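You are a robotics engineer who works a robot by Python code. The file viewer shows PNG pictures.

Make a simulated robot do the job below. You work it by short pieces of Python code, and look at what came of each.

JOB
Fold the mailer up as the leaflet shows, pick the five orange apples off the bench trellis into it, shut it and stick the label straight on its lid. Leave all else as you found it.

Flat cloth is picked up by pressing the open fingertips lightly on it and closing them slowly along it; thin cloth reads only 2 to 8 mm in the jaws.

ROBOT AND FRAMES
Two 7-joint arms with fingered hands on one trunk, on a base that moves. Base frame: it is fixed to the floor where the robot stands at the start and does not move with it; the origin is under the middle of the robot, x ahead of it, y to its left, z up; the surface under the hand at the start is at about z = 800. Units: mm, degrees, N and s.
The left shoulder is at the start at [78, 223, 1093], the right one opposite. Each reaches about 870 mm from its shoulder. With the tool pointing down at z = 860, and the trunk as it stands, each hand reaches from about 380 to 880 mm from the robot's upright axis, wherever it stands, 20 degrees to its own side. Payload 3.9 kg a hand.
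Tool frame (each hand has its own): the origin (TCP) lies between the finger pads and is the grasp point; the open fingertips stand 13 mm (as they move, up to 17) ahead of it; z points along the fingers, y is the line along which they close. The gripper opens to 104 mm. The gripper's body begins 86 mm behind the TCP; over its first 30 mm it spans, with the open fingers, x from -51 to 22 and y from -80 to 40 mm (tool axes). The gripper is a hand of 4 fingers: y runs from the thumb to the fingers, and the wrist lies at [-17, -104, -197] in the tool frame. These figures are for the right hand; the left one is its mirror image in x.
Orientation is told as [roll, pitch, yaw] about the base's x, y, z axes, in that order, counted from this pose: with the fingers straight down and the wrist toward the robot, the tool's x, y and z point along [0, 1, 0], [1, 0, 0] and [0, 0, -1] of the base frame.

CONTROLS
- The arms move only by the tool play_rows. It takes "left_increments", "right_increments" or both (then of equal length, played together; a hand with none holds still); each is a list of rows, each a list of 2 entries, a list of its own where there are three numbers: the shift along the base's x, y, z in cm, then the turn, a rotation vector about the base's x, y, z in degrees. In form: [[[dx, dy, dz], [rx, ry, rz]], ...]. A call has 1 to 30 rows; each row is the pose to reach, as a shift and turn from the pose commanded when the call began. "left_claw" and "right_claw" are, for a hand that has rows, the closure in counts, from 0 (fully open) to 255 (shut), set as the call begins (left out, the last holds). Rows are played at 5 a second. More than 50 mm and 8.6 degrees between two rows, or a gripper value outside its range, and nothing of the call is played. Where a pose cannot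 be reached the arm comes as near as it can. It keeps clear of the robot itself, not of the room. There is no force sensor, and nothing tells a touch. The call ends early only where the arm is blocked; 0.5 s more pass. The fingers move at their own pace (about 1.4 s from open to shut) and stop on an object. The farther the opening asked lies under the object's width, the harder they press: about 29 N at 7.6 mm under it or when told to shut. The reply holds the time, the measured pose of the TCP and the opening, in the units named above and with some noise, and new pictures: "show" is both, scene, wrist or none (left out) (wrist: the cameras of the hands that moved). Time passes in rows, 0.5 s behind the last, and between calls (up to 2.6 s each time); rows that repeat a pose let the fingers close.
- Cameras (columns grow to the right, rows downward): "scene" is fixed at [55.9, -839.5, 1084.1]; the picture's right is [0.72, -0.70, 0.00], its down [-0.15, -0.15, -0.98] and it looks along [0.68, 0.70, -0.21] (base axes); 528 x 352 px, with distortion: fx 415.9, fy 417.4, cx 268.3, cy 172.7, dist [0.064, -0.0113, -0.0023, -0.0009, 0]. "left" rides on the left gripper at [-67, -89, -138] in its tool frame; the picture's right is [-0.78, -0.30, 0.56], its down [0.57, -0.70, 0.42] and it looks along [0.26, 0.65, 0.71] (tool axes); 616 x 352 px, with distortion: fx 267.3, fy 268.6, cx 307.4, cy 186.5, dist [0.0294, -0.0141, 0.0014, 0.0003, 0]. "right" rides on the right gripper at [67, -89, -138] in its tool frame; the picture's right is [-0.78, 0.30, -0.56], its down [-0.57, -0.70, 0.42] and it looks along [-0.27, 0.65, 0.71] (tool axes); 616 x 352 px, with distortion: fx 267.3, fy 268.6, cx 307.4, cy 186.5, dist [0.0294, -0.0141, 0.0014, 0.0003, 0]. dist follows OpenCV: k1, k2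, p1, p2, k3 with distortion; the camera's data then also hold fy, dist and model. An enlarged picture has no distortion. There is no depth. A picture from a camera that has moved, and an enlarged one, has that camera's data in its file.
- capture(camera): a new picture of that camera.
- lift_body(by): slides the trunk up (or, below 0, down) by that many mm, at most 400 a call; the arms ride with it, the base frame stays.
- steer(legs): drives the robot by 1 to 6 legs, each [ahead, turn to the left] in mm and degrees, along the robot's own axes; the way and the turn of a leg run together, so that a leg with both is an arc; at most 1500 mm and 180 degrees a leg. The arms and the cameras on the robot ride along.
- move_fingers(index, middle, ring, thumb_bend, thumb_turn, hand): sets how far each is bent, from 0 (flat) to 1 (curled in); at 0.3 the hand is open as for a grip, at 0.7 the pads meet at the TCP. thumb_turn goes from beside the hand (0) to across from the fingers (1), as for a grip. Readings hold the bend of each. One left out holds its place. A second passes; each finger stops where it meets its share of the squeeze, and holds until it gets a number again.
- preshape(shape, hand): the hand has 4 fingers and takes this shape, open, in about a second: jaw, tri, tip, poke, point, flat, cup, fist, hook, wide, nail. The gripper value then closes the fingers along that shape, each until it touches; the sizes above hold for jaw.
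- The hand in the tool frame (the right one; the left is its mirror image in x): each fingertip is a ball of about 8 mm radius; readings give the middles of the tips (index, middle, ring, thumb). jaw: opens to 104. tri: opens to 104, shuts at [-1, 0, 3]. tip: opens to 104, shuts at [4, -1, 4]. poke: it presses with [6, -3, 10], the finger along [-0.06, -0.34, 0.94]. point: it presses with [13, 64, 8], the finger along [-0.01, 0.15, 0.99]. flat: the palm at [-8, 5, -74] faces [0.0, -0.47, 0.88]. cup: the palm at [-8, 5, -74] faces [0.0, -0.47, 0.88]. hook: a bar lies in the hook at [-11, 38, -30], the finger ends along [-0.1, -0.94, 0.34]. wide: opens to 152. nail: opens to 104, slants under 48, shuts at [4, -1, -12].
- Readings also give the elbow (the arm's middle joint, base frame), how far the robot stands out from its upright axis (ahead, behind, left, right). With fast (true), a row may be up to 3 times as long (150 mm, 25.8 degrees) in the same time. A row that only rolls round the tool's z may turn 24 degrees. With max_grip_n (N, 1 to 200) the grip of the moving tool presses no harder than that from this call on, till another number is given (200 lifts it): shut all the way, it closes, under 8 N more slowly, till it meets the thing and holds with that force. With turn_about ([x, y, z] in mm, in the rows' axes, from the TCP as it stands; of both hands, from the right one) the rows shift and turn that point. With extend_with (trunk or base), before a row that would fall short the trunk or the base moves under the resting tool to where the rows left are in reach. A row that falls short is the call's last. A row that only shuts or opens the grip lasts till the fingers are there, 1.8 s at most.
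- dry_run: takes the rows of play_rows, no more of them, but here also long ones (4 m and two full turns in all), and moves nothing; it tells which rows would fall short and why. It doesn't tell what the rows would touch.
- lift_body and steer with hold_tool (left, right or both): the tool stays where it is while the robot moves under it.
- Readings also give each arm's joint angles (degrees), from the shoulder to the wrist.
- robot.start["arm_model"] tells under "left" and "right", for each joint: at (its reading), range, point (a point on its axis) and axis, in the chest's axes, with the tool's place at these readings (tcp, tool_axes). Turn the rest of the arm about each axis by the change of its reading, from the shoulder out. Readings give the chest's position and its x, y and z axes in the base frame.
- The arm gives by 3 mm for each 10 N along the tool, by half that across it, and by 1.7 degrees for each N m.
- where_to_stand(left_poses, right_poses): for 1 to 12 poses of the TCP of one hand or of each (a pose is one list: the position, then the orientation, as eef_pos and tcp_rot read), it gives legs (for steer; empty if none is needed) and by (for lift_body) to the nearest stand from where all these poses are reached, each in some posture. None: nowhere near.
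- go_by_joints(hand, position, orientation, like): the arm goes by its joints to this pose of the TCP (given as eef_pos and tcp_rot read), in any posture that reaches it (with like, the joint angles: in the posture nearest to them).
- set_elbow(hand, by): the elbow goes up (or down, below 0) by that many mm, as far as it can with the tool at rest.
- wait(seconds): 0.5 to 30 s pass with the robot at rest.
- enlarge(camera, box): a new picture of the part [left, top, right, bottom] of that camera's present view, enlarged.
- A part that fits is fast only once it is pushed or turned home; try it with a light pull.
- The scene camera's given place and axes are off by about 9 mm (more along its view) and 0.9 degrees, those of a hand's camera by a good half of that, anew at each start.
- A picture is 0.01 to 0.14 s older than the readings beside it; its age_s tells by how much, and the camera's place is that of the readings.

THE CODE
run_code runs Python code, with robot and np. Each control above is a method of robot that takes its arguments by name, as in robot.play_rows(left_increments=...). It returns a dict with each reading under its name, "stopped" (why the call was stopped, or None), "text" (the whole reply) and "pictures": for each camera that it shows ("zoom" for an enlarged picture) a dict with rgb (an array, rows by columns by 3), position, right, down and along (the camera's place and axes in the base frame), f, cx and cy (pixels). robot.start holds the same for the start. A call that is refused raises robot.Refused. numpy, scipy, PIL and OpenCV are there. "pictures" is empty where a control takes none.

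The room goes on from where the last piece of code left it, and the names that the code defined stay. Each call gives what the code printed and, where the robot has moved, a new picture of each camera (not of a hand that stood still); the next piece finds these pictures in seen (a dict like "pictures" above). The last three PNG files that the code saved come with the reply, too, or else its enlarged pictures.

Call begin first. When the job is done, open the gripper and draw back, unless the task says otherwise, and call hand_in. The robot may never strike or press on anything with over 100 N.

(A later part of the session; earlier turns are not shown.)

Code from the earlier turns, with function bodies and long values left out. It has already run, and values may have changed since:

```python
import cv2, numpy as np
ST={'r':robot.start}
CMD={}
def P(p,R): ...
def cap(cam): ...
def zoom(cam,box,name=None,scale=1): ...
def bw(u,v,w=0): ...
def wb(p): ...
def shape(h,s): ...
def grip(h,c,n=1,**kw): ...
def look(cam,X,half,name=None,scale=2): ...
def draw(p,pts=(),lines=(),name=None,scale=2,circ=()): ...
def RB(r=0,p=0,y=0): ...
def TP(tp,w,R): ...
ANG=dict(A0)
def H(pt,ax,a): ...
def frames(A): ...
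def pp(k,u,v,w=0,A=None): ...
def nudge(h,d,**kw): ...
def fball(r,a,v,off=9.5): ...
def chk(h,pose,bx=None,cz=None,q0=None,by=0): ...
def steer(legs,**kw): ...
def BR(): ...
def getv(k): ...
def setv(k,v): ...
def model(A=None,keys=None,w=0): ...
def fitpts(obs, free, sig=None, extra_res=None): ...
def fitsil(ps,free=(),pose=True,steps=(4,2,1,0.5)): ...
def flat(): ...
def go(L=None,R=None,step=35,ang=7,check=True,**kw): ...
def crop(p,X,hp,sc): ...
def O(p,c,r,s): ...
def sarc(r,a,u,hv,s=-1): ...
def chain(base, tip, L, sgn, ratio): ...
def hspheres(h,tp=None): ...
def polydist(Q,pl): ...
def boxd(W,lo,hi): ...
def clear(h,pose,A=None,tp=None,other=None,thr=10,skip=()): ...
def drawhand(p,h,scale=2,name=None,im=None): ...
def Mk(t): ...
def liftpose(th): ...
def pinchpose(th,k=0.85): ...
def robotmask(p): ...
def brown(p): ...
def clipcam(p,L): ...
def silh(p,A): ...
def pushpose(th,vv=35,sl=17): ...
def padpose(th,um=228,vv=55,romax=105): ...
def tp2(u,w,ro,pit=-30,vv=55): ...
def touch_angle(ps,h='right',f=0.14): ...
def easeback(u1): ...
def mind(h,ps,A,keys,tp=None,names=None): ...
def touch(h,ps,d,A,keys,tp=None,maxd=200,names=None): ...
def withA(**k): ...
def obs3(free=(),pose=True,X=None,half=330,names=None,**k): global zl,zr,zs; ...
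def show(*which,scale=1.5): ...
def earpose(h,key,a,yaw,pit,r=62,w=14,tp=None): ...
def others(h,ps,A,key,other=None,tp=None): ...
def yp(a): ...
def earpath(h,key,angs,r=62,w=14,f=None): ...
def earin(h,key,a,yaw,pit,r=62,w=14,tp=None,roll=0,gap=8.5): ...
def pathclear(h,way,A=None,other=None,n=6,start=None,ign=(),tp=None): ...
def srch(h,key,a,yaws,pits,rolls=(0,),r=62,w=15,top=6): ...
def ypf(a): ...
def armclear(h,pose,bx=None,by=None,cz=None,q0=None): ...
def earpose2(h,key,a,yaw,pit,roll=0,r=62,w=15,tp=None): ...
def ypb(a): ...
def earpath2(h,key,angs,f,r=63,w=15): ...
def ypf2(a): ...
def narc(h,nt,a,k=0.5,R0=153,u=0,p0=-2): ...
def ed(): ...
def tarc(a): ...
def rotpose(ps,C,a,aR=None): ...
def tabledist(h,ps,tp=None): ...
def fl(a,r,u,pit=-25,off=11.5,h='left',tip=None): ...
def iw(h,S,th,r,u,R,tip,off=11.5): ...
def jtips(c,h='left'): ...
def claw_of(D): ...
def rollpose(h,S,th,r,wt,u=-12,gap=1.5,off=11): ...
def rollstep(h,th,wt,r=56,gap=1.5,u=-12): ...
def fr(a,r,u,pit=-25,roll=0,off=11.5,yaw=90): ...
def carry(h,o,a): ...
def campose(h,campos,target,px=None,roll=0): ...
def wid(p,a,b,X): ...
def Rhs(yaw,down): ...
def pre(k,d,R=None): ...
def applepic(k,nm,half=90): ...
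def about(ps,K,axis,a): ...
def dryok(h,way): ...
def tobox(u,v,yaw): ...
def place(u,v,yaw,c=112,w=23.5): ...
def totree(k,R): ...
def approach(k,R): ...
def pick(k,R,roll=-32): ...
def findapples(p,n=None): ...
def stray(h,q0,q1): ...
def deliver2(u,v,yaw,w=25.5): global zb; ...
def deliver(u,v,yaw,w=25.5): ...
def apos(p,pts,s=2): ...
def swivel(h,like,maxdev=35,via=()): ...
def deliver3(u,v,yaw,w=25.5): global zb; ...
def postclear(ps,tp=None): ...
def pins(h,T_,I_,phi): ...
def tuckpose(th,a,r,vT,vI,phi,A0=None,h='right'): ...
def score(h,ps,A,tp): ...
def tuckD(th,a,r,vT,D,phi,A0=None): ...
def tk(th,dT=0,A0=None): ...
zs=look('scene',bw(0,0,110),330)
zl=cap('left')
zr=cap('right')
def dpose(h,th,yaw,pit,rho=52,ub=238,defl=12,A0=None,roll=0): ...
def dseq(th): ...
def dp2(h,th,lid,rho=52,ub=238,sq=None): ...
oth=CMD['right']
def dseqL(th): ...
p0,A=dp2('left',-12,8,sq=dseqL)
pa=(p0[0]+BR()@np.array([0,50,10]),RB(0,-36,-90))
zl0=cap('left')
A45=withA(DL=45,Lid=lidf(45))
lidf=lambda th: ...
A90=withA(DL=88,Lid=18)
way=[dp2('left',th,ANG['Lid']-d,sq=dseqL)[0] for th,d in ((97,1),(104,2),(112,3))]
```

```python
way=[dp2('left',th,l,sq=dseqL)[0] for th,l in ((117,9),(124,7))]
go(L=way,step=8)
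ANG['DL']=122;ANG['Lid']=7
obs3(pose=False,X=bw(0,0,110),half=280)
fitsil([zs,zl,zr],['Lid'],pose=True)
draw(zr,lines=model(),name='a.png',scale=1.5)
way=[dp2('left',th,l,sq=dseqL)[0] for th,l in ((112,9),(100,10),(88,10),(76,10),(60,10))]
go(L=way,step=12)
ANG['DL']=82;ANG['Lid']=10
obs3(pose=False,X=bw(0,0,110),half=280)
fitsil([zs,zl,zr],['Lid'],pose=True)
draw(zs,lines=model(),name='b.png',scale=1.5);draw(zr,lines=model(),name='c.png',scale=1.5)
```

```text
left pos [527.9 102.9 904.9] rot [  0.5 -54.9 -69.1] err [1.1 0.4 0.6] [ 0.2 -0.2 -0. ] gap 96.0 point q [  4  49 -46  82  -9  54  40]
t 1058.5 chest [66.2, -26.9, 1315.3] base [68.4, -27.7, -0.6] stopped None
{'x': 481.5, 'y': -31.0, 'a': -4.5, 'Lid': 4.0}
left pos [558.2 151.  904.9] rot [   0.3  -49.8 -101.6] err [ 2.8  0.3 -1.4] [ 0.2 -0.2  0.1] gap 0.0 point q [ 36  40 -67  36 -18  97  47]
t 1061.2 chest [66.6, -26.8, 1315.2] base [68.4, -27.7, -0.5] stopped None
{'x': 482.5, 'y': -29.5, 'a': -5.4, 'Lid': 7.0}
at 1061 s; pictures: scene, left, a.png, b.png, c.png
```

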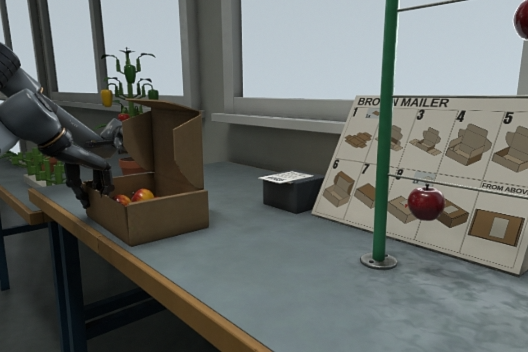

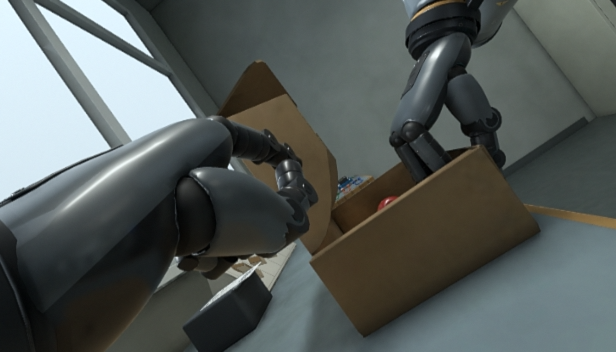

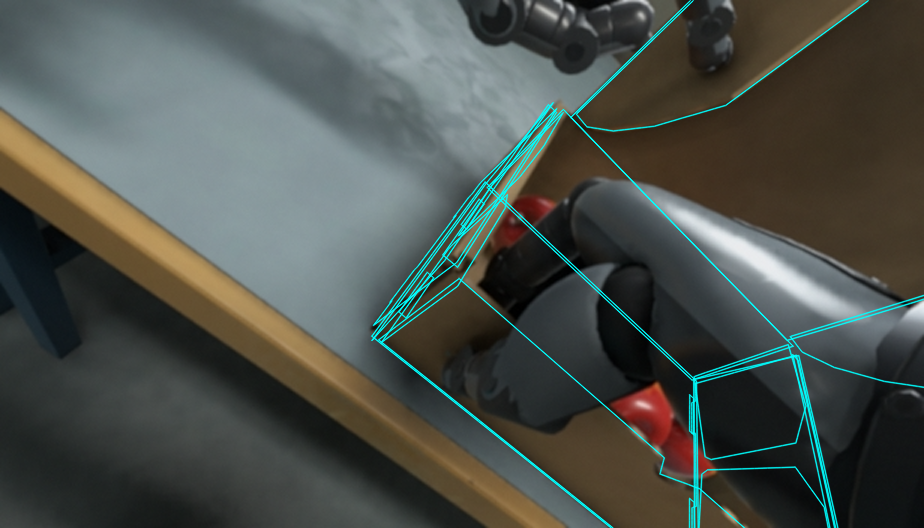

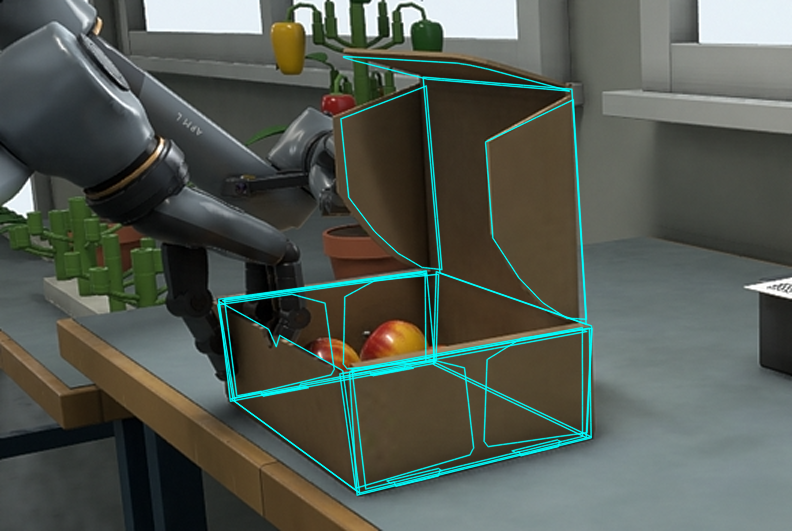

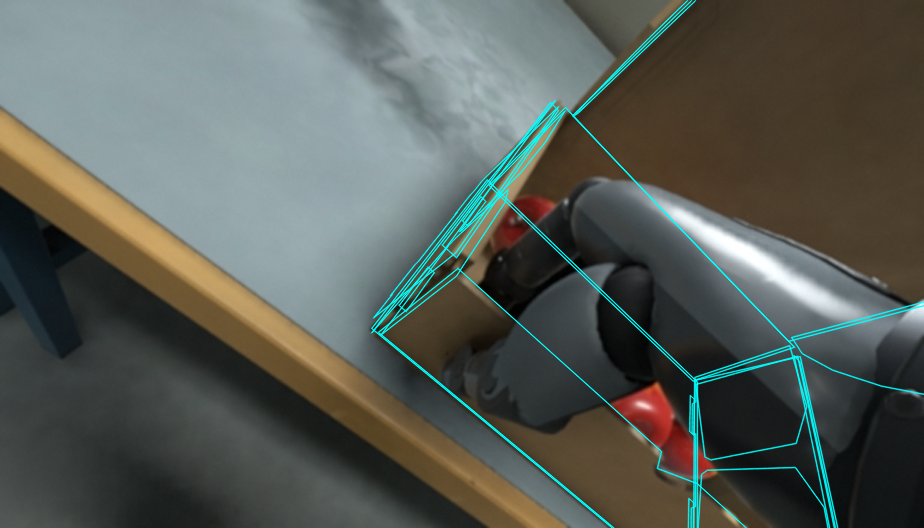

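```python
z1=zoom('right',[330,0,510,110],'a.png',2)
draw(z1,lines=model(),name='b.png',scale=2)
z2=look('scene',bw(40,0,130),190,'c.png',2)
```

```text
at 1061 s; pictures: a.png, b.png, c.png
```

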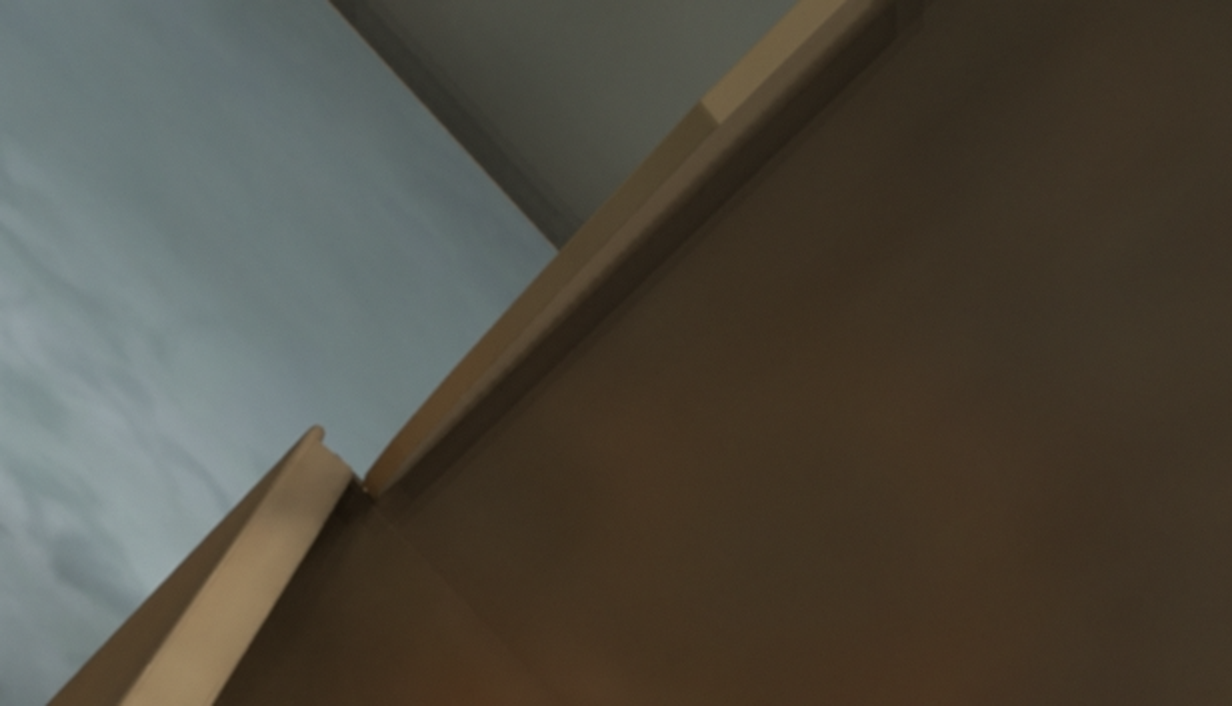

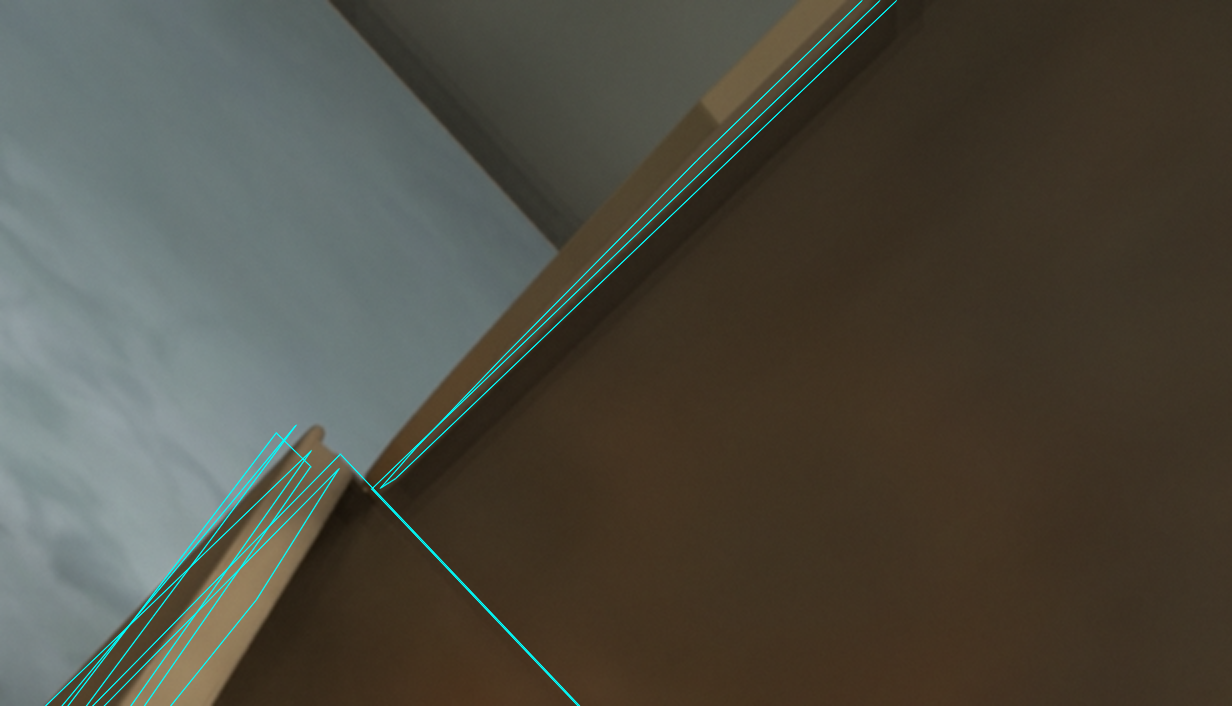

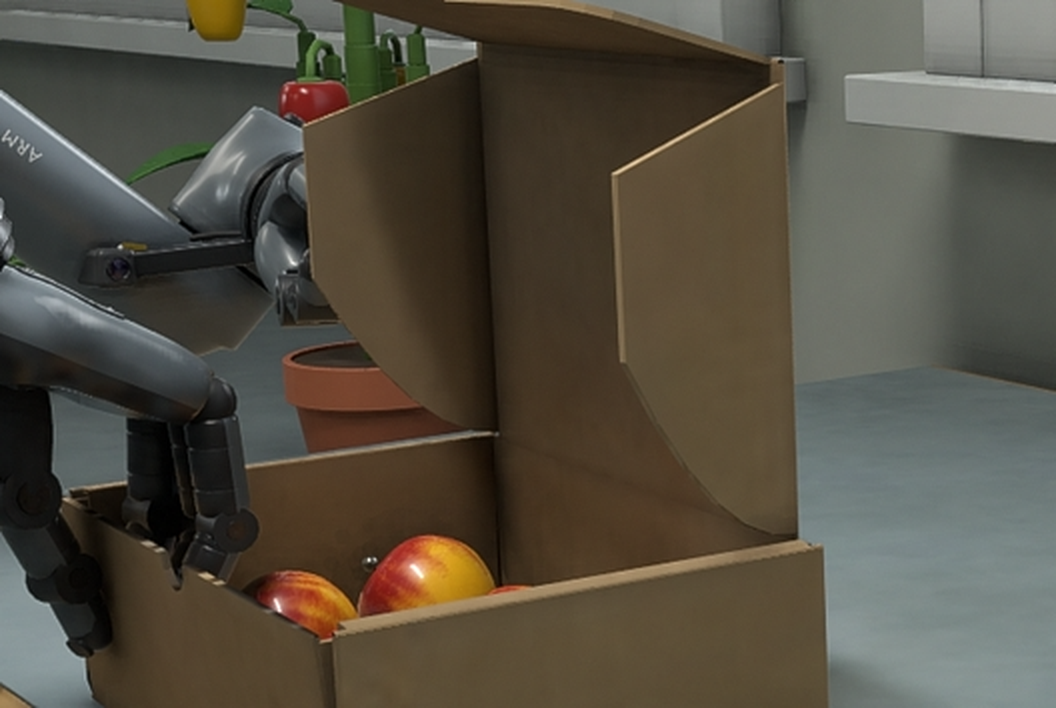

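```python
ANG['DL']=80;ANG['DR']=84;ANG['Tk']=72;ANG['SL']=88
def lidA(th,**k): return withA(Lid=180-ANG['Bk']-th,**k)
def lpose(th,rpy,a=130,v=20,h='left',tp=None,dw=0,**k):
    A=lidA(th,**k);tp=np.array(ST['r'][h+'_fingertips'][0]) if tp is None else tp
    return TP(tp,bw(*pp('Lid',159+a,v,-11.5+dw,A)),RB(*rpy)),A
import itertools
for th in (92,75,55,36,20,0):
    res=[]
    for r_,p_,y_ in itertools.product((0,),(-40,-25,-10,5,20),(-120,-105,-90,-60,-30,0)):
        ps_,A=lpose(th,(r_,p_,y_))
        c=clear('left',ps_,A,thr=40);m=min([v for k,v in c.items() if not k.endswith('indextip')]+[40])
        res.append((m,r_,p_,y_))
    res.sort(reverse=True);print(th,res[:12])
```

```text
92 [(4, 0, -40, -120), (2, 0, -25, -120), (1, 0, -40, -105), (0, 0, -25, -105), (-1, 0, -10, -105), (-1, 0, -10, -120), (-3, 0, 5, -105), (-4, 0, 20, -90), (-4, 0, 5, -120), (-5, 0, 20, -105), (-7, 0, 20, -60), (-7, 0, 20, -120)]
75 [(9, 0, -40, -120), (7, 0, -25, -120), (6, 0, -25, -105), (5, 0, -10, -105), (5, 0, -10, -120), (4, 0, 20, -90), (4, 0, -40, -105), (3, 0, 5, -105), (2, 0, 20, -105), (2, 0, 5, -120), (1, 0, 5, -90), (0, 0, 20, 0)]
55 [(13, 0, -25, -120), (12, 0, -10, -120), (11, 0, 5, -90), (11, 0, -10, -105), (11, 0, -40, -120), (10, 0, 20, -90), (10, 0, 5, -105), (9, 0, 20, -60), (9, 0, 5, -120), (8, 0, 20, 0), (8, 0, 20, -30), (8, 0, 20, -105)]
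36 [(17, 0, 20, 0), (17, 0, 20, -30), (17, 0, 20, -60), (16, 0, 5, -90), (16, 0, -10, -105), (16, 0, -10, -120), (16, 0, -25, -120), (15, 0, 5, -105), (15, 0, 5, -120), (14, 0, 20, -90), (13, 0, 20, -105), (12, 0, 20, -120)]
20 [(20, 0, 20, 0), (19, 0, 20, -30), (19, 0, 5, -60), (19, 0, -10, -105), (19, 0, -10, -120), (18, 0, 20, -60), (18, 0, 5, 0), (18, 0, 5, -30), (18, 0, 5, -90), (18, 0, 5, -105), (18, 0, 5, -120), (17, 0, 20, -90)]
0 [(20, 0, -10, 0), (20, 0, -10, -30), (19, 0, 5, 0), (19, 0, 5, -30), (19, 0, 5, -60), (19, 0, 5, -90), (19, 0, 5, -105), (19, 0, 5, -120), (19, 0, -10, -60), (19, 0, -10, -90), (19, 0, -10, -105), (19, 0, -10, -120)]
at 1061 s; pictures: none, as the robot has not moved
```

```python
lrpy=lambda th:(0,np.interp(th,[36,75,95],[-10,-25,-30]),np.interp(th,[0,36,75,95],[-95,-102,-112,-112]))
for th in (98,88,75,55,36,20,0):
    ps_,A=lpose(th,lrpy(th),v=35)
    print(th,wb(ps_[0]).round(),clear('left',ps_,lidA(min(th,88)),thr=14),chk('left',ps_))
tpr=np.array([13,63,0.6]);tprs=np.array([[13.2,63.2,0.6],[-10.6,-6.8,-54.9],[-29.7,-8.9,-61.5],[19.7,30,-25.3]])
def tpose(th,Tk,rpy,b=55,v=-25,tp=None):
    A=lidA(th,Tk=Tk);return TP(tpr if tp is None else tp,bw(*pp('Tk',318+b,v,-11.5,A)),RB(*rpy)),A
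Lp=lpose(36,lrpy(36),v=35)[0]
for th,Tk,b in ((36,72,55),(34,102,55),(20,98,25)):
    res=[]
    Lp=lpose(th,lrpy(th),v=35)[0]
    for r_,p_,y_ in itertools.product((0,),(-45,-30,-15,0),(15,30,45,60,75)):
        ps_,A=tpose(th,Tk,(r_,p_,y_),b)
        c=clear('right',ps_,A,tp=tprs,other=Lp,thr=40);m=min([v for k,v in c.items() if not k.endswith('Tk:indextip') and not k.endswith('F:indextip') and not k.endswith('Lid:indextip')]+[40])
        res.append((m,r_,p_,y_))
    res.sort(reverse=True);print(th,Tk,res[:12])
for rp in ((0,-30,45),(0,-15,45),(0,-30,60),(0,-45,60),(0,-15,30)):
    ps_,A=tpose(36,72,rp);print(rp,wb(ps_[0]).round(),chk('right',ps_))
```

```text
98 [149.  81. 172.] {} q [ 61.  24. -80.  20. -28.  97.  57.] e 0 0 elbow [ 414.  235. 1199.] wrist [ 740.  198. 1091.]
88 [127.  82. 176.] {'Lid:index': 3, 'Lid:indextip': 0, 'Lid:thumbtip': 9, 'Tk:index': 7, 'Tk:indextip': 11} q [ 58.  35. -75.  41. -33.  88.  62.] e 0 0 elbow [ 401.  291. 1204.] wrist [ 716.  197. 1101.]
75 [ 98.  84. 177.] {'Lid:index': 7, 'Lid:indextip': 0, 'Lid:thumbtip': 11, 'Tk:index': 11, 'Tk:indextip': 14} q [ 55.  43. -73.  57. -37.  81.  67.] e 0 0 elbow [ 384.  332. 1210.] wrist [ 684.  195. 1113.]
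55 [ 52.  90. 169.] {'Lid:index': 12, 'Lid:indextip': 0, 'Lid:thumbtip': 12} q [ 49.  55. -71.  79. -46.  67.  77.] e 0 0 elbow [ 348.  385. 1221.] wrist [ 618.  195. 1128.]
36 [ 15.  94. 150.] {'Lid:indextip': 0} q [ 46.  62. -71.  91. -54.  56.  87.] e 0 0 elbow [ 324.  411. 1231.] wrist [ 563.  188. 1127.]
20 [ -8.  95. 119.] {'Lid:indextip': 0} q [ 41.  63. -73.  94. -55.  50.  86.] e 0 0 elbow [ 307.  419. 1223.] wrist [ 533.  195. 1096.]
0 [-23.  96.  75.] {'Lid:indextip': 0} q [ 37.  62. -75.  93. -55.  44.  83.] e 0 0 elbow [ 296.  420. 1207.] wrist [ 509.  200. 1052.]
36 72 [(20, 0, -45, 15), (19, 0, -30, 15), (18, 0, -15, 15), (18, 0, -30, 30), (17, 0, -15, 45), (17, 0, -15, 30), (15, 0, 0, 60), (15, 0, 0, 45), (15, 0, 0, 30), (15, 0, 0, 15), (8, 0, -45, 30), (7, 0, 0, 75)]
34 102 [(17, 0, -45, 15), (16, 0, -45, 30), (14, 0, -30, 15), (13, 0, -30, 30), (10, 0, -15, 15), (9, 0, -15, 45), (9, 0, -15, 30), (9, 0, -30, 45), (5, 0, 0, 45), (5, 0, 0, 30), (5, 0, 0, 15), (2, 0, -45, 45)]
20 98 [(15, 0, -45, 15), (14, 0, -45, 30), (11, 0, -30, 15), (10, 0, -30, 30), (8, 0, -30, 45), (6, 0, -15, 30), (6, 0, -15, 15), (5, 0, -15, 45), (5, 0, -45, 45), (2, 0, 0, 45), (1, 0, 0, 30), (1, 0, 0, 15)]
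(0, -30, 45) [-120.  -73.  114.] q [  2.  72. -76. 126. -82. -33. 117.] e 0 0 elbow [ 147. -516. 1197.] wrist [ 221. -224. 1034.]
(0, -15, 45) [-125.  -77.  130.] q [-13.  66. -64. 140. -34. -35.  62.] e 0 0 elbow [  95. -503. 1177.] wrist [ 245. -205. 1094.]
(0, -30, 60) [-107.  -79.  114.] q [-27.  58. -43. 125. -37.   4.  53.] e 0 0 elbow [  38. -479. 1161.] wrist [ 273. -262. 1034.]
(0, -45, 60) [-102.  -70.  101.] q [-34.  42. -36. 113. -30.  26.  36.] e 0 0 elbow [  -8. -418. 1122.] wrist [ 265. -273.  968.]
(0, -15, 30) [-137.  -67.  130.] q [-18.  55. -68. 138. -47. -50.  69.] e 0 0 elbow [  62. -470. 1137.] wrist [ 209. -162. 1094.]
at 1061 s; pictures: none, as the robot has not moved
```

```python
grip('right',200,3)
hr=CMD['right']
up=(hr[0]+[-3,0,78],hr[1]);w1=P(bw(-95,-60,118),RB(0,0,15));w2=P(bw(-105,-190,115),RB(0,-10,45))
pathclear('right',[up,w1,w2],ANG,CMD['left']);print(dryok('right',[up,w1,w2]))
go(R=[up],step=15)
go(R=[w1,w2])
shape('right','point')
obs3(pose=False,X=bw(0,0,110),half=280)
fitsil([zs,zl,zr],['Lid'],pose=True)
show('s','l','r')
```

```text
right 200 [[7.7, 19.1, 4.6], [-11.1, 17.5, 3.7], [-30.7, 18.9, 0.7], [0.0, -19.7, 3.1]] [0.61, 0.62, 0.62, 0.61, 1.0] 22.6 {}
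  -> [-89.  88. 116.] {'F:indextip': 5, 'F:middletip': 6, 'F:ringtip': 10, 'EFL:index': 7, 'EFL:indextip': 12, 'TL:index': 8, 'IL:index': 7, 'F:thumbtip': 11, 'IL:indextip': 12}
  -> [-95. -60. 118.] {}
  -> [-105. -190.  115.] {}
ok
right pos [401.1  65.7 917.4] rot [0.1 0.4 2. ] err [-1.3 -0.8 -0.1] [ 0.1  0.4 -0. ] gap 22.6 jaw q [ -4   4 -70 109 -35 -88  62]
t 1064.6 chest [66.7, -26.8, 1315.5] base [68.4, -27.7, -0.5] stopped None
right pos [ 357.5 -209.7  915.3] rot [  0.1 -10.1  39.7] err [-2.7 -0.8 -1.2] [ 0.1 -0.   0.1] gap 22.6 jaw q [-38  76 -32 139 -14 -17  48]
t 1067.5 chest [66.7, -26.8, 1315.4] base [68.4, -27.7, -0.5] stopped None
right point [[12.8, 66.5, -1.1], [-11.6, -8.2, -51.0], [-29.8, -9.3, -58.0], [19.9, 32.8, -27.2]] [0.27, 0.96, 0.98, 0.97, 0.84] 0.0
{'x': 482.5, 'y': -30.5, 'a': -5.1, 'Lid': 7.0}
at 1069 s; pictures: scene, right, a.png, b.png, c.png
```

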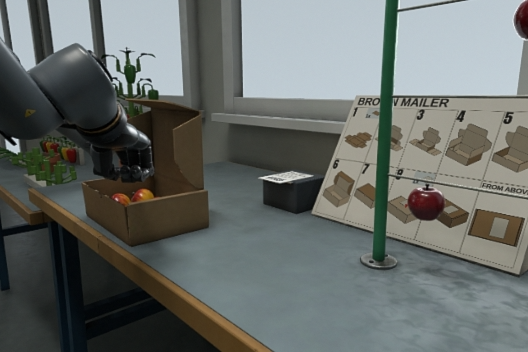

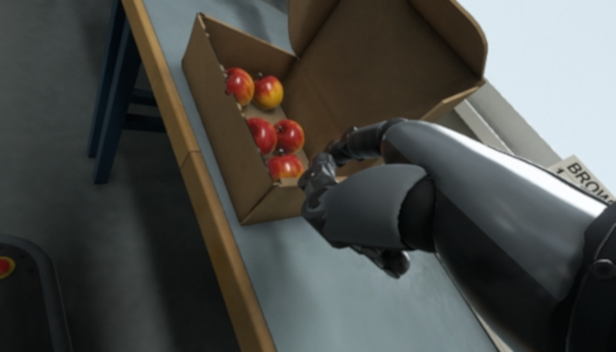

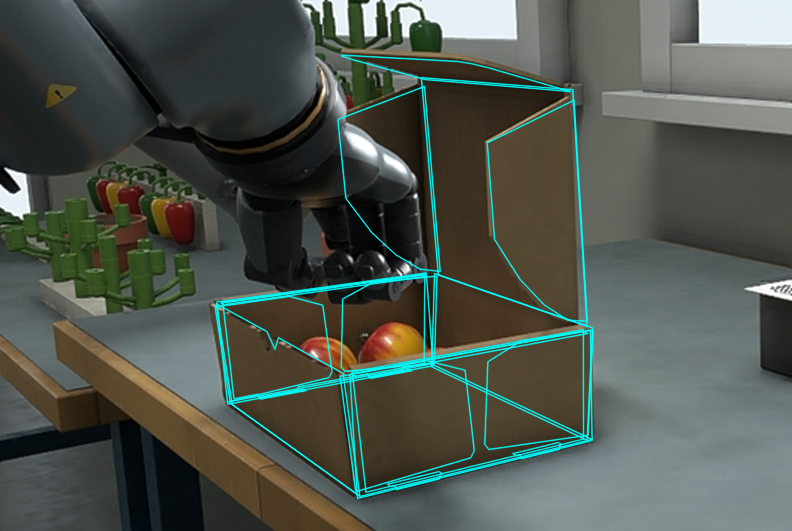

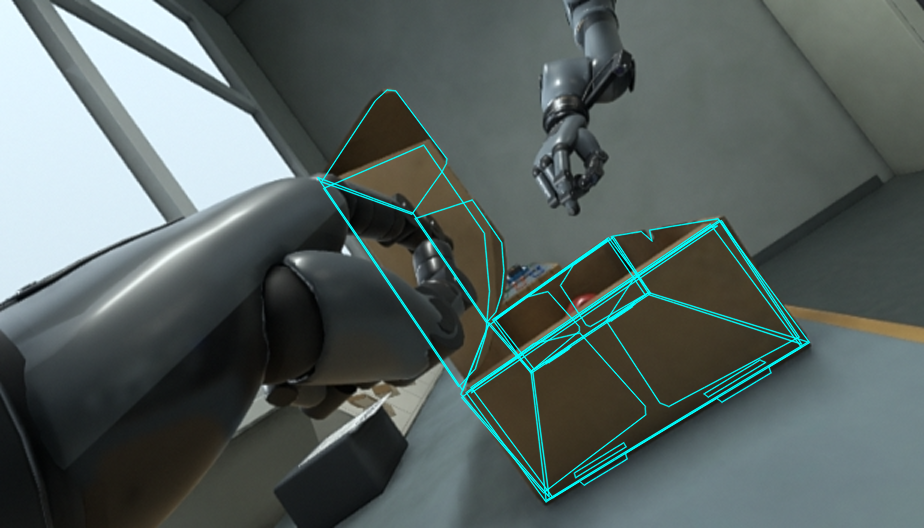

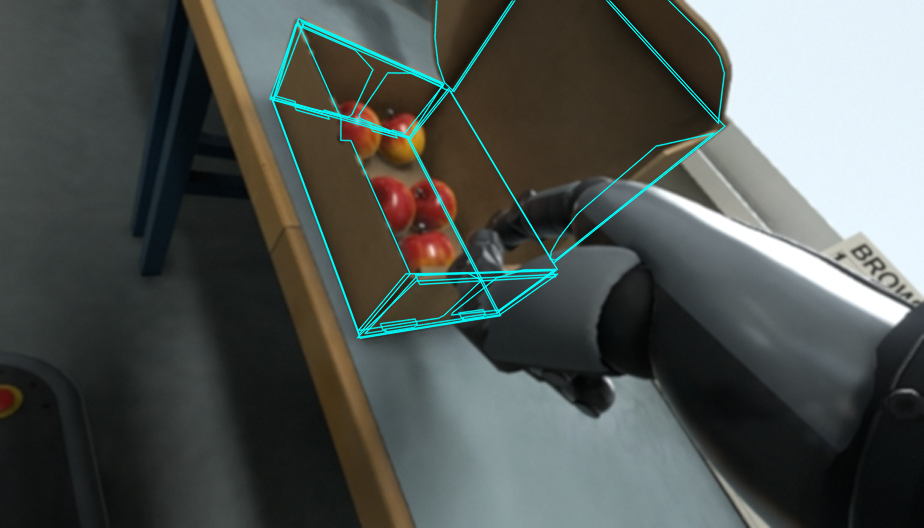

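```python
tpr=np.array([13,64,0.5])
stop=TP(tpr,bw(-97,-15,50),RB(0,-25,50))
s1=TP(tpr,bw(-120,-110,105),RB(0,-20,50));s2=TP(tpr,bw(-112,-30,70),RB(0,-25,50))
pathclear('right',[s1,s2,stop],ANG,CMD['left']);print(dryok('right',[s1,s2,stop]),chk('right',stop))
for th in (60,50,40,36): print(th,clear('right',stop,lidA(th),other=lpose(th,lrpy(th),v=35)[0],thr=25))
pl0=lpose(96,lrpy(96),v=40)[0]
l1=(CMD['left'][0]+BR()@np.array([15,40,20]),RB(0,-40,-100));l2=(pl0[0]+BR()@np.array([0,150,0]),RB(0,-30,-102));l3=(pl0[0]+BR()@np.array([0,70,0]),RB(0,-30,-108))
pathclear('left',[l1,l2,l3,pl0],ANG);print(dryok('left',[l1,l2,l3,pl0]),chk('left',l2))
```

```text
-> [-149. -165.   84.] {}
  -> [-139.  -83.   43.] {}
  -> [-124.  -68.   23.] {'F:indextip': 2, 'F:ring': 2, 'F:index': 4}
ok q [-34.  39. -45. 114. -28.  -1.  30.] e 0 0 elbow [ -13. -404. 1113.] wrist [ 239. -225.  959.]
60 {'F:palm': 24, 'F:index': 4, 'F:indextip': 2, 'F:middle': 13, 'F:ring': 2, 'F:ringtip': 23, 'EFR:ring': 24}
50 {'F:palm': 24, 'F:index': 4, 'F:indextip': 2, 'F:middle': 13, 'F:ring': 2, 'F:ringtip': 23, 'EFR:ring': 24}
40 {'F:palm': 24, 'F:index': 4, 'F:indextip': 2, 'F:middle': 13, 'F:ring': 2, 'F:ringtip': 23, 'Tk:palm': 17, 'EFR:ring': 24}
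36 {'F:palm': 24, 'F:index': 4, 'F:indextip': 2, 'F:middle': 13, 'F:ring': 2, 'F:ringtip': 23, 'Tk:palm': 4, 'EFR:ring': 24}
  -> [ 72. 227. 125.] {}
  -> [144. 236. 173.] {}
  -> [144. 156. 173.] {}
  -> [144.  86. 173.] {}
ok q [ 58.  34. -84.  11. -20. 105.  51.] e 0 0 elbow [ 400.  287. 1198.] wrist [ 719.  368. 1092.]
at 1069 s; pictures: scene
```

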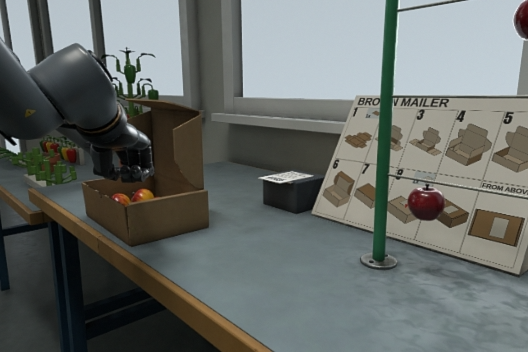

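```python
stop=TP(tpr,bw(-97,-15,50),RB(0,-28,40))
s1=TP(tpr,bw(-120,-110,105),RB(0,-20,50));s2=TP(tpr,bw(-112,-30,70),RB(0,-27,43))
pathclear('right',[s1,s2,stop],ANG,CMD['left']);r_=dryok('right',[s1,s2,stop]);print(r_,chk('right',stop))
l2=(pl0[0]+BR()@np.array([-5,150,0]),RB(0,-28,-92));l3=(pl0[0]+BR()@np.array([0,70,0]),RB(0,-28,-103))
pathclear('left',[l1,l2,l3,pl0],ANG);r2=dryok('left',[l1,l2,l3,pl0]);print(r2)
if r_=='ok' and r2=='ok':
    go(R=[s1,s2,stop],step=25)
    go(L=[l1,l2,l3,pl0])
    obs3(pose=False,X=bw(0,0,110),half=280)
    show('s','l','r')
```

```text
-> [-149. -165.   84.] {}
  -> [-145.  -79.   41.] {}
  -> [-132.  -61.   20.] {'F:indextip': 2, 'F:index': 6}
ok q [-46.  22. -39. 111. -30.   3.  20.] e 0 0 elbow [ -72. -320. 1115.] wrist [ 204. -200.  946.]
  -> [ 72. 227. 125.] {}
  -> [139. 236. 173.] {}
  -> [144. 156. 173.] {}
  -> [144.  86. 173.] {}
ok
right pos [345.1 -81.1 821.2] rot [  0.2 -27.8  34.9] err [-0.4 -1.  -0.7] [0.  0.3 0. ] gap 95.7 point q [-46  22 -38 111 -34   4  24]
t 1071.4 chest [66.8, -26.5, 1315.4] base [68.4, -27.7, -0.5] stopped None
left pos [636.1  43.5 972.6] rot [  -0.1  -30.  -117. ] err [ 2.1  0.6 -1.5] [ 0.   0.1 -0. ] gap 0.0 point q [ 60  26 -76  24 -31  95  58]
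t 1073.9 chest [66.6, -26.8, 1315.4] base [68.4, -27.7, -0.6] stopped None
at 1074 s; pictures: scene, right, left, a.png, b.png, c.png
```

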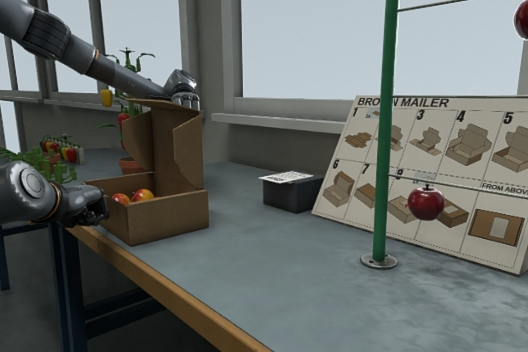

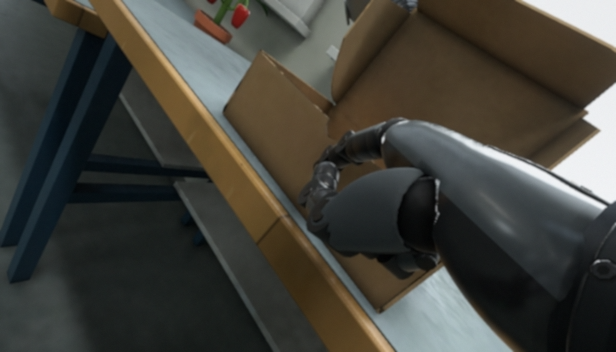

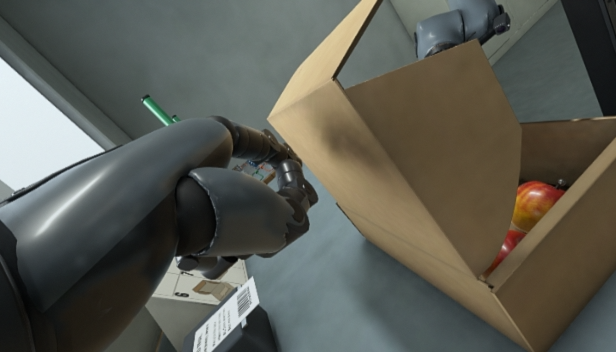

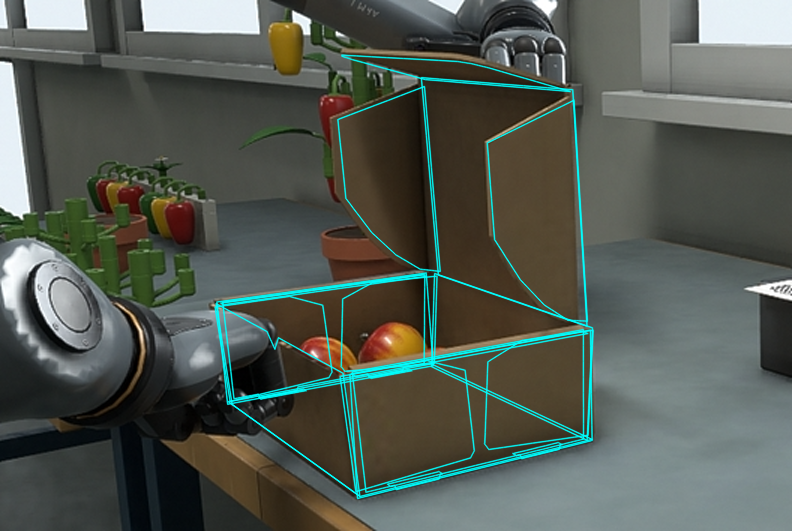

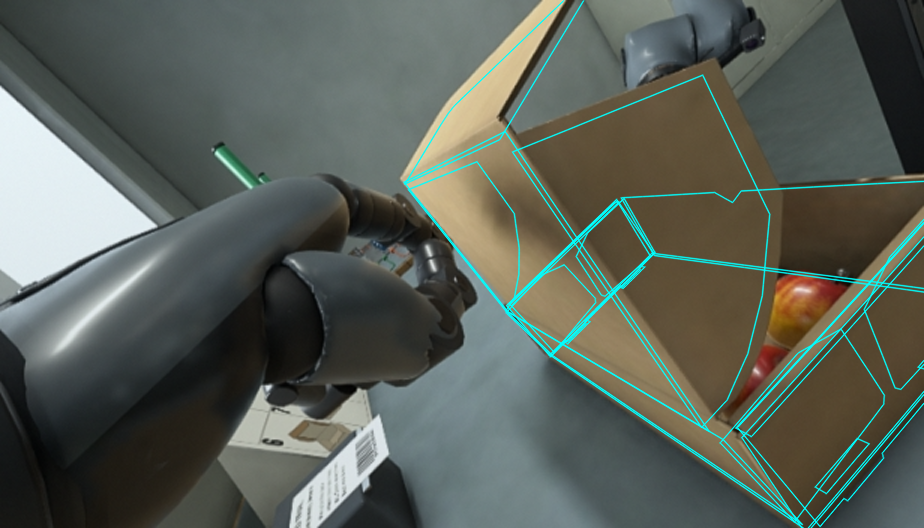

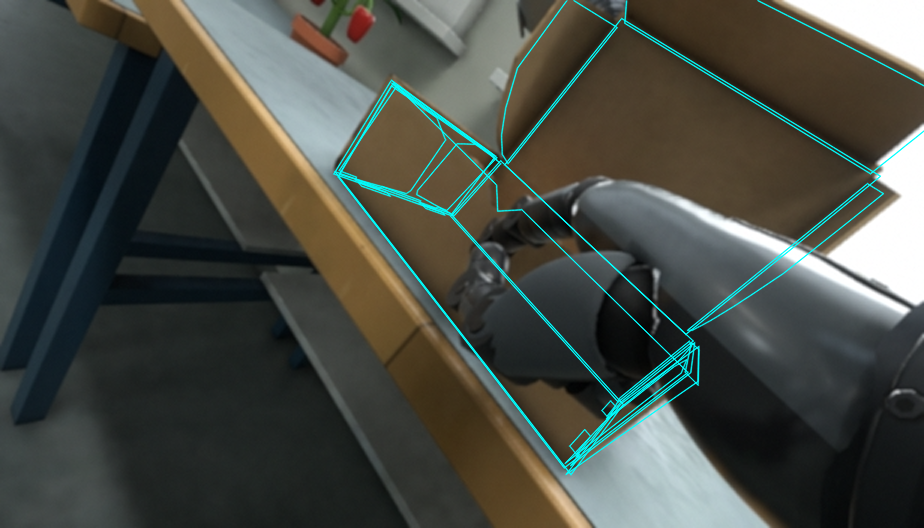

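```python
ANG['DL']=79;ANG['DR']=82
way=[lpose(th,lrpy(th),v=35)[0] for th in (88,80,72,64,55)]
go(L=way,step=8)
ANG['Lid']=180-ANG['Bk']-55
obs3(pose=False,X=bw(0,0,110),half=230)
show('s','l','r')
```

```text
left pos [544.8  52.8 973.7] rot [   0.1  -18.2 -111.3] err [ 2.7 -1.4  2.7] [-0.9  0.2  0.7] gap 0.0 point q [ 50  56 -72  79 -43  66  76]
t 1077.3 chest [66.4, -26.7, 1315.3] base [68.4, -27.7, -0.6] stopped None
at 1079 s; pictures: scene, right, left, a.png, b.png, c.png
```

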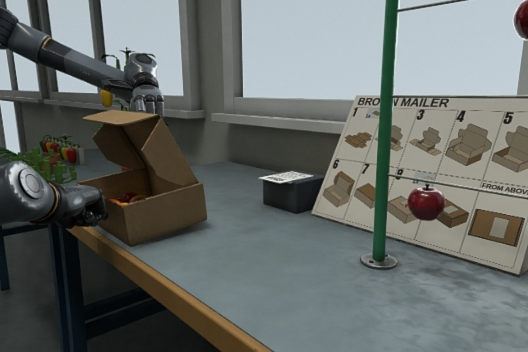

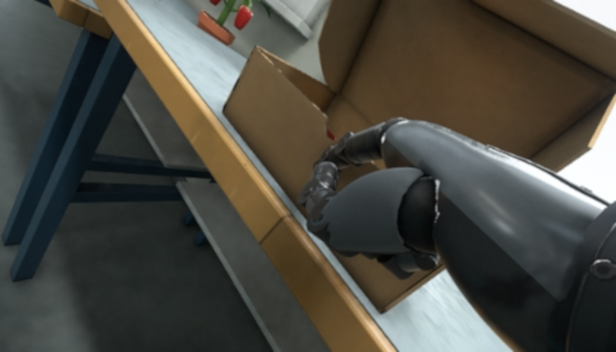

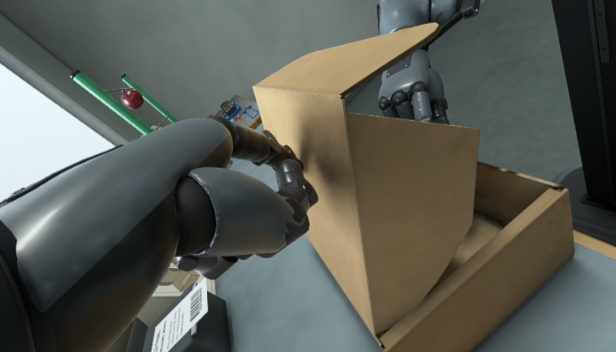

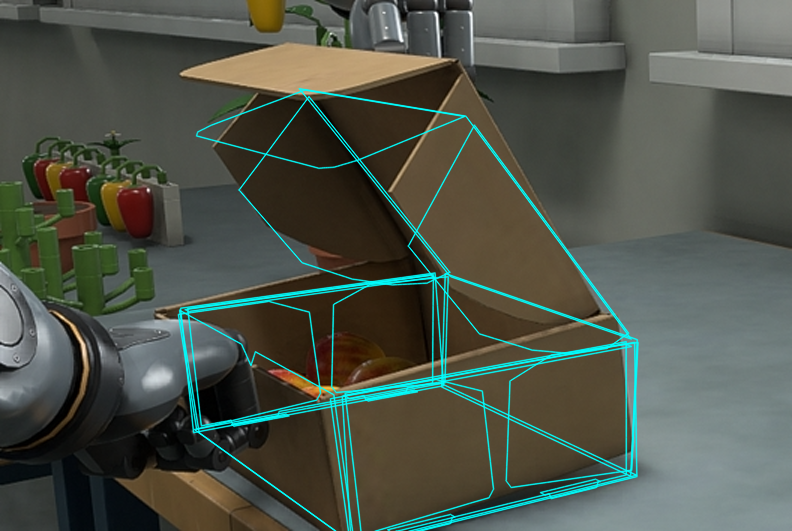

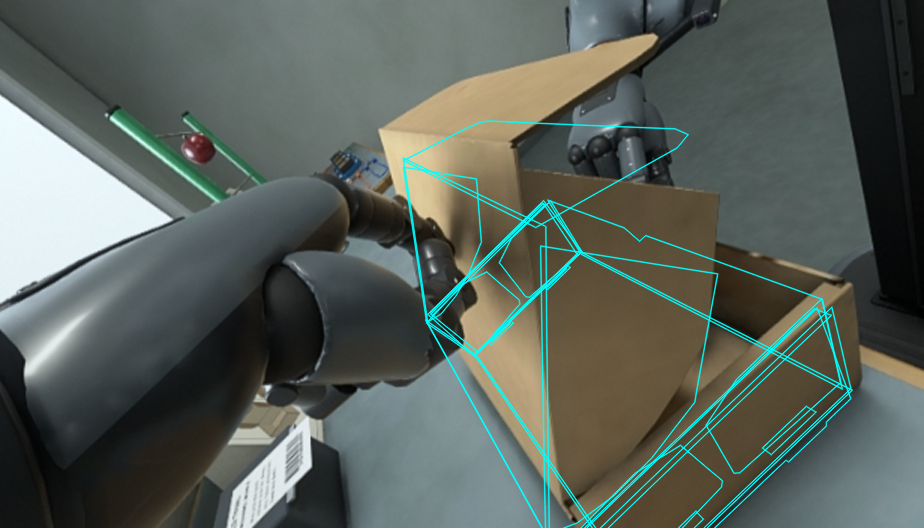

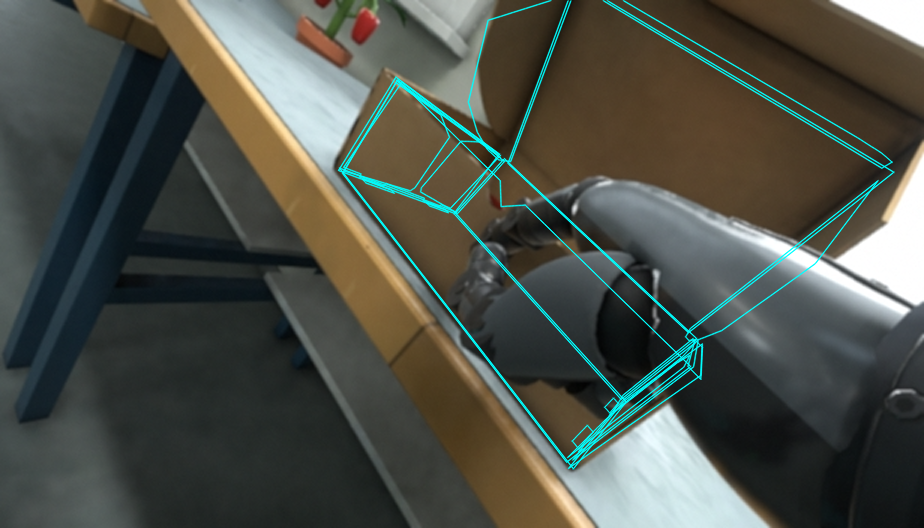

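```python
z1=zoom('left',[340,220,570,351],'a.png',2)
z2=look('scene',bw(50,-110,90),90,'b.png',2)
z3=look('scene',bw(0,0,60),170,'c.png',2)
print(ST['r']['left_fingertips'],ST['r']['right_fingertips'])
```

```text
[[-12.0, 67.1, -1.5], [10.6, -6.8, -54.9], [29.7, -8.9, -61.5], [-19.7, 30.0, -25.3]] [[13.0, 62.3, 0.7], [-11.3, -7.6, -56.5], [-29.8, -10.3, -62.0], [19.3, 29.9, -26.1]]
at 1079 s; pictures: a.png, b.png, c.png
```

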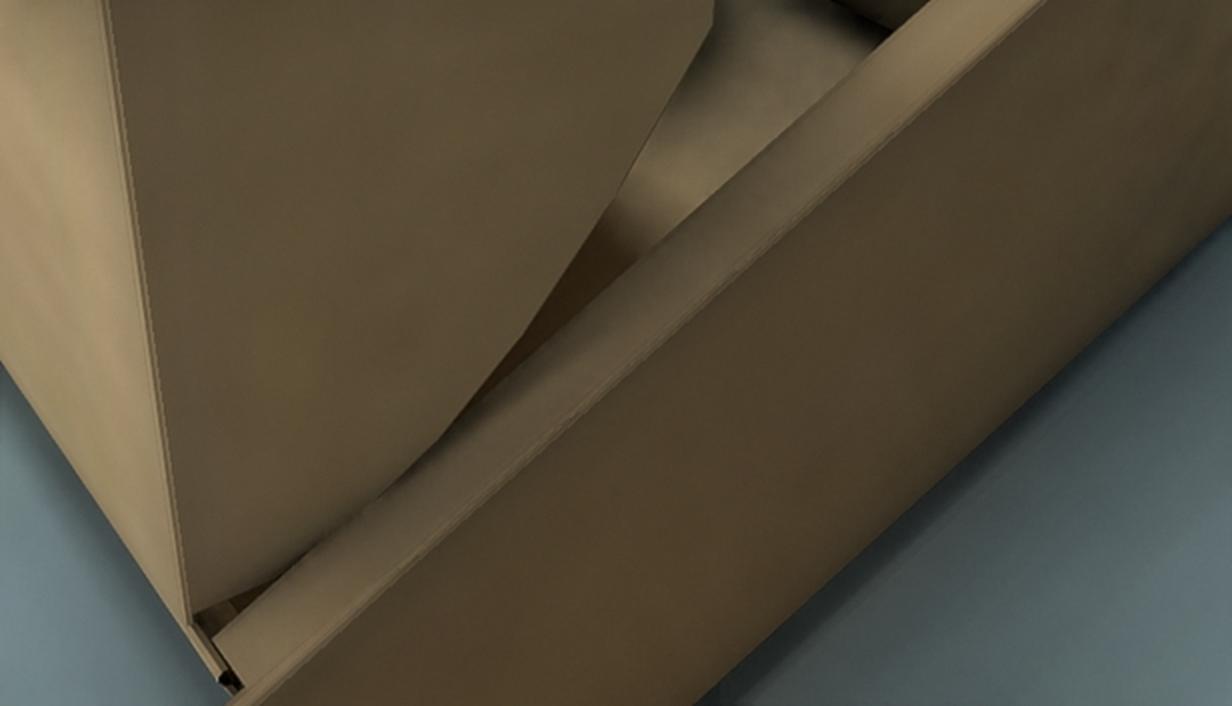

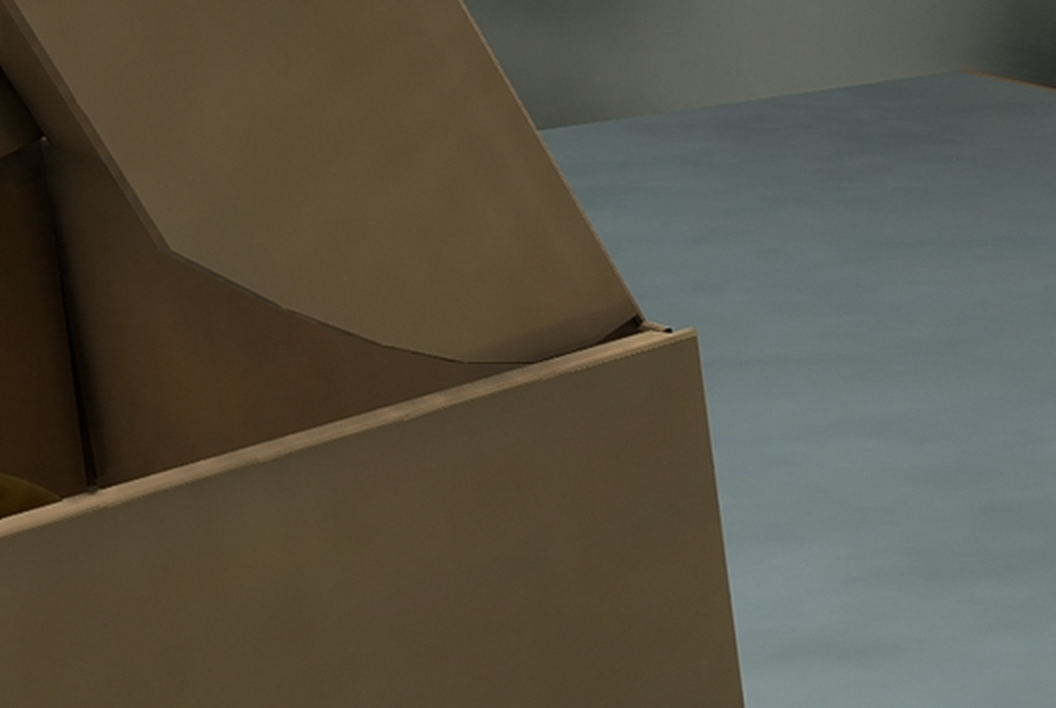

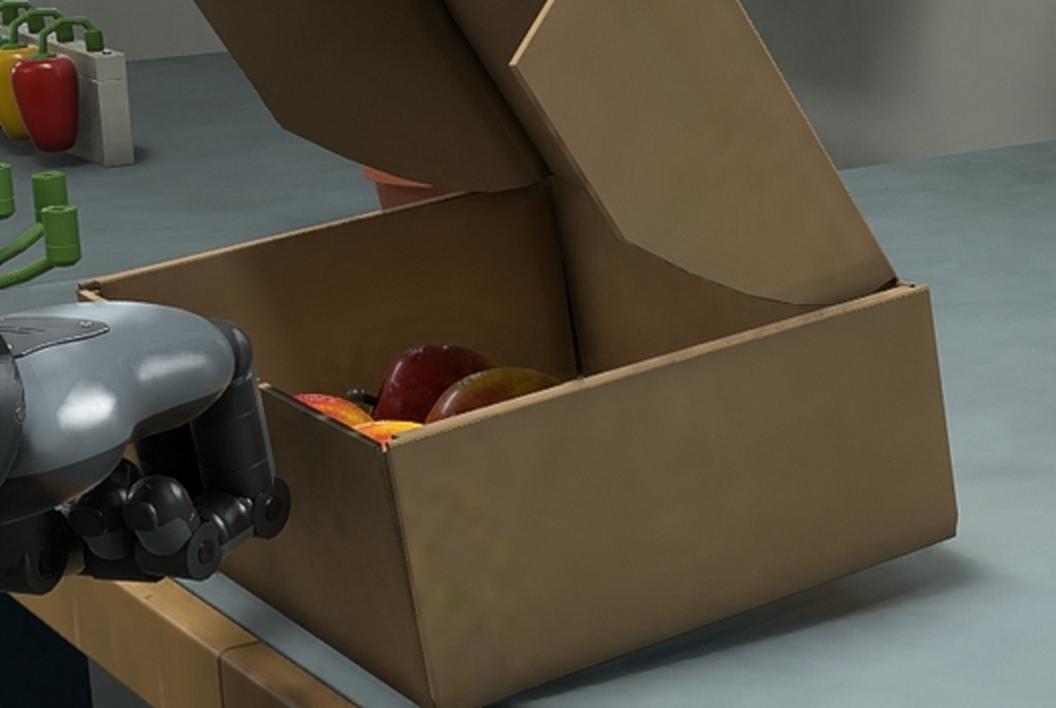

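```python
way=[lpose(th,lrpy(th),v=35)[0] for th in (60,66,72,80,88,95)]
go(L=way,step=7)
ANG['Lid']=9
go(R=[s2,TP(tpr,bw(-125,-90,120),RB(0,-15,40))],step=25)
obs3(pose=False,X=bw(0,0,110),half=260)
fitsil([zs,zl,zr],['Lid','Bk'],pose=True)
show('s','l','r')
```

```text
left pos [634.1  40.9 973.6] rot [   0.1  -29.9 -117.2] err [2.5 0.6 2.2] [ 0.  -0.1 -0.1] gap 0.0 point q [ 60  27 -76  26 -32  94  58]
t 1082.4 chest [68.1, -26.9, 1314.9] base [68.4, -27.7, -0.6] stopped None
right pos [ 306.4 -156.6  904.9] rot [  0.  -14.8  35.1] err [-0.3 -1.3 -0.5] [-0.1  0.2  0.1] gap 95.7 point q [-53  53 -36 138 -30 -17  38]
t 1084.1 chest [67.9, -26.8, 1314.7] base [68.4, -27.7, -0.5] stopped None
{'x': 482.5, 'y': -25.5, 'a': -2.4, 'Lid': 14.2, 'Bk': 86.8}
at 1084 s; pictures: scene, right, left, a.png, b.png, c.png
```

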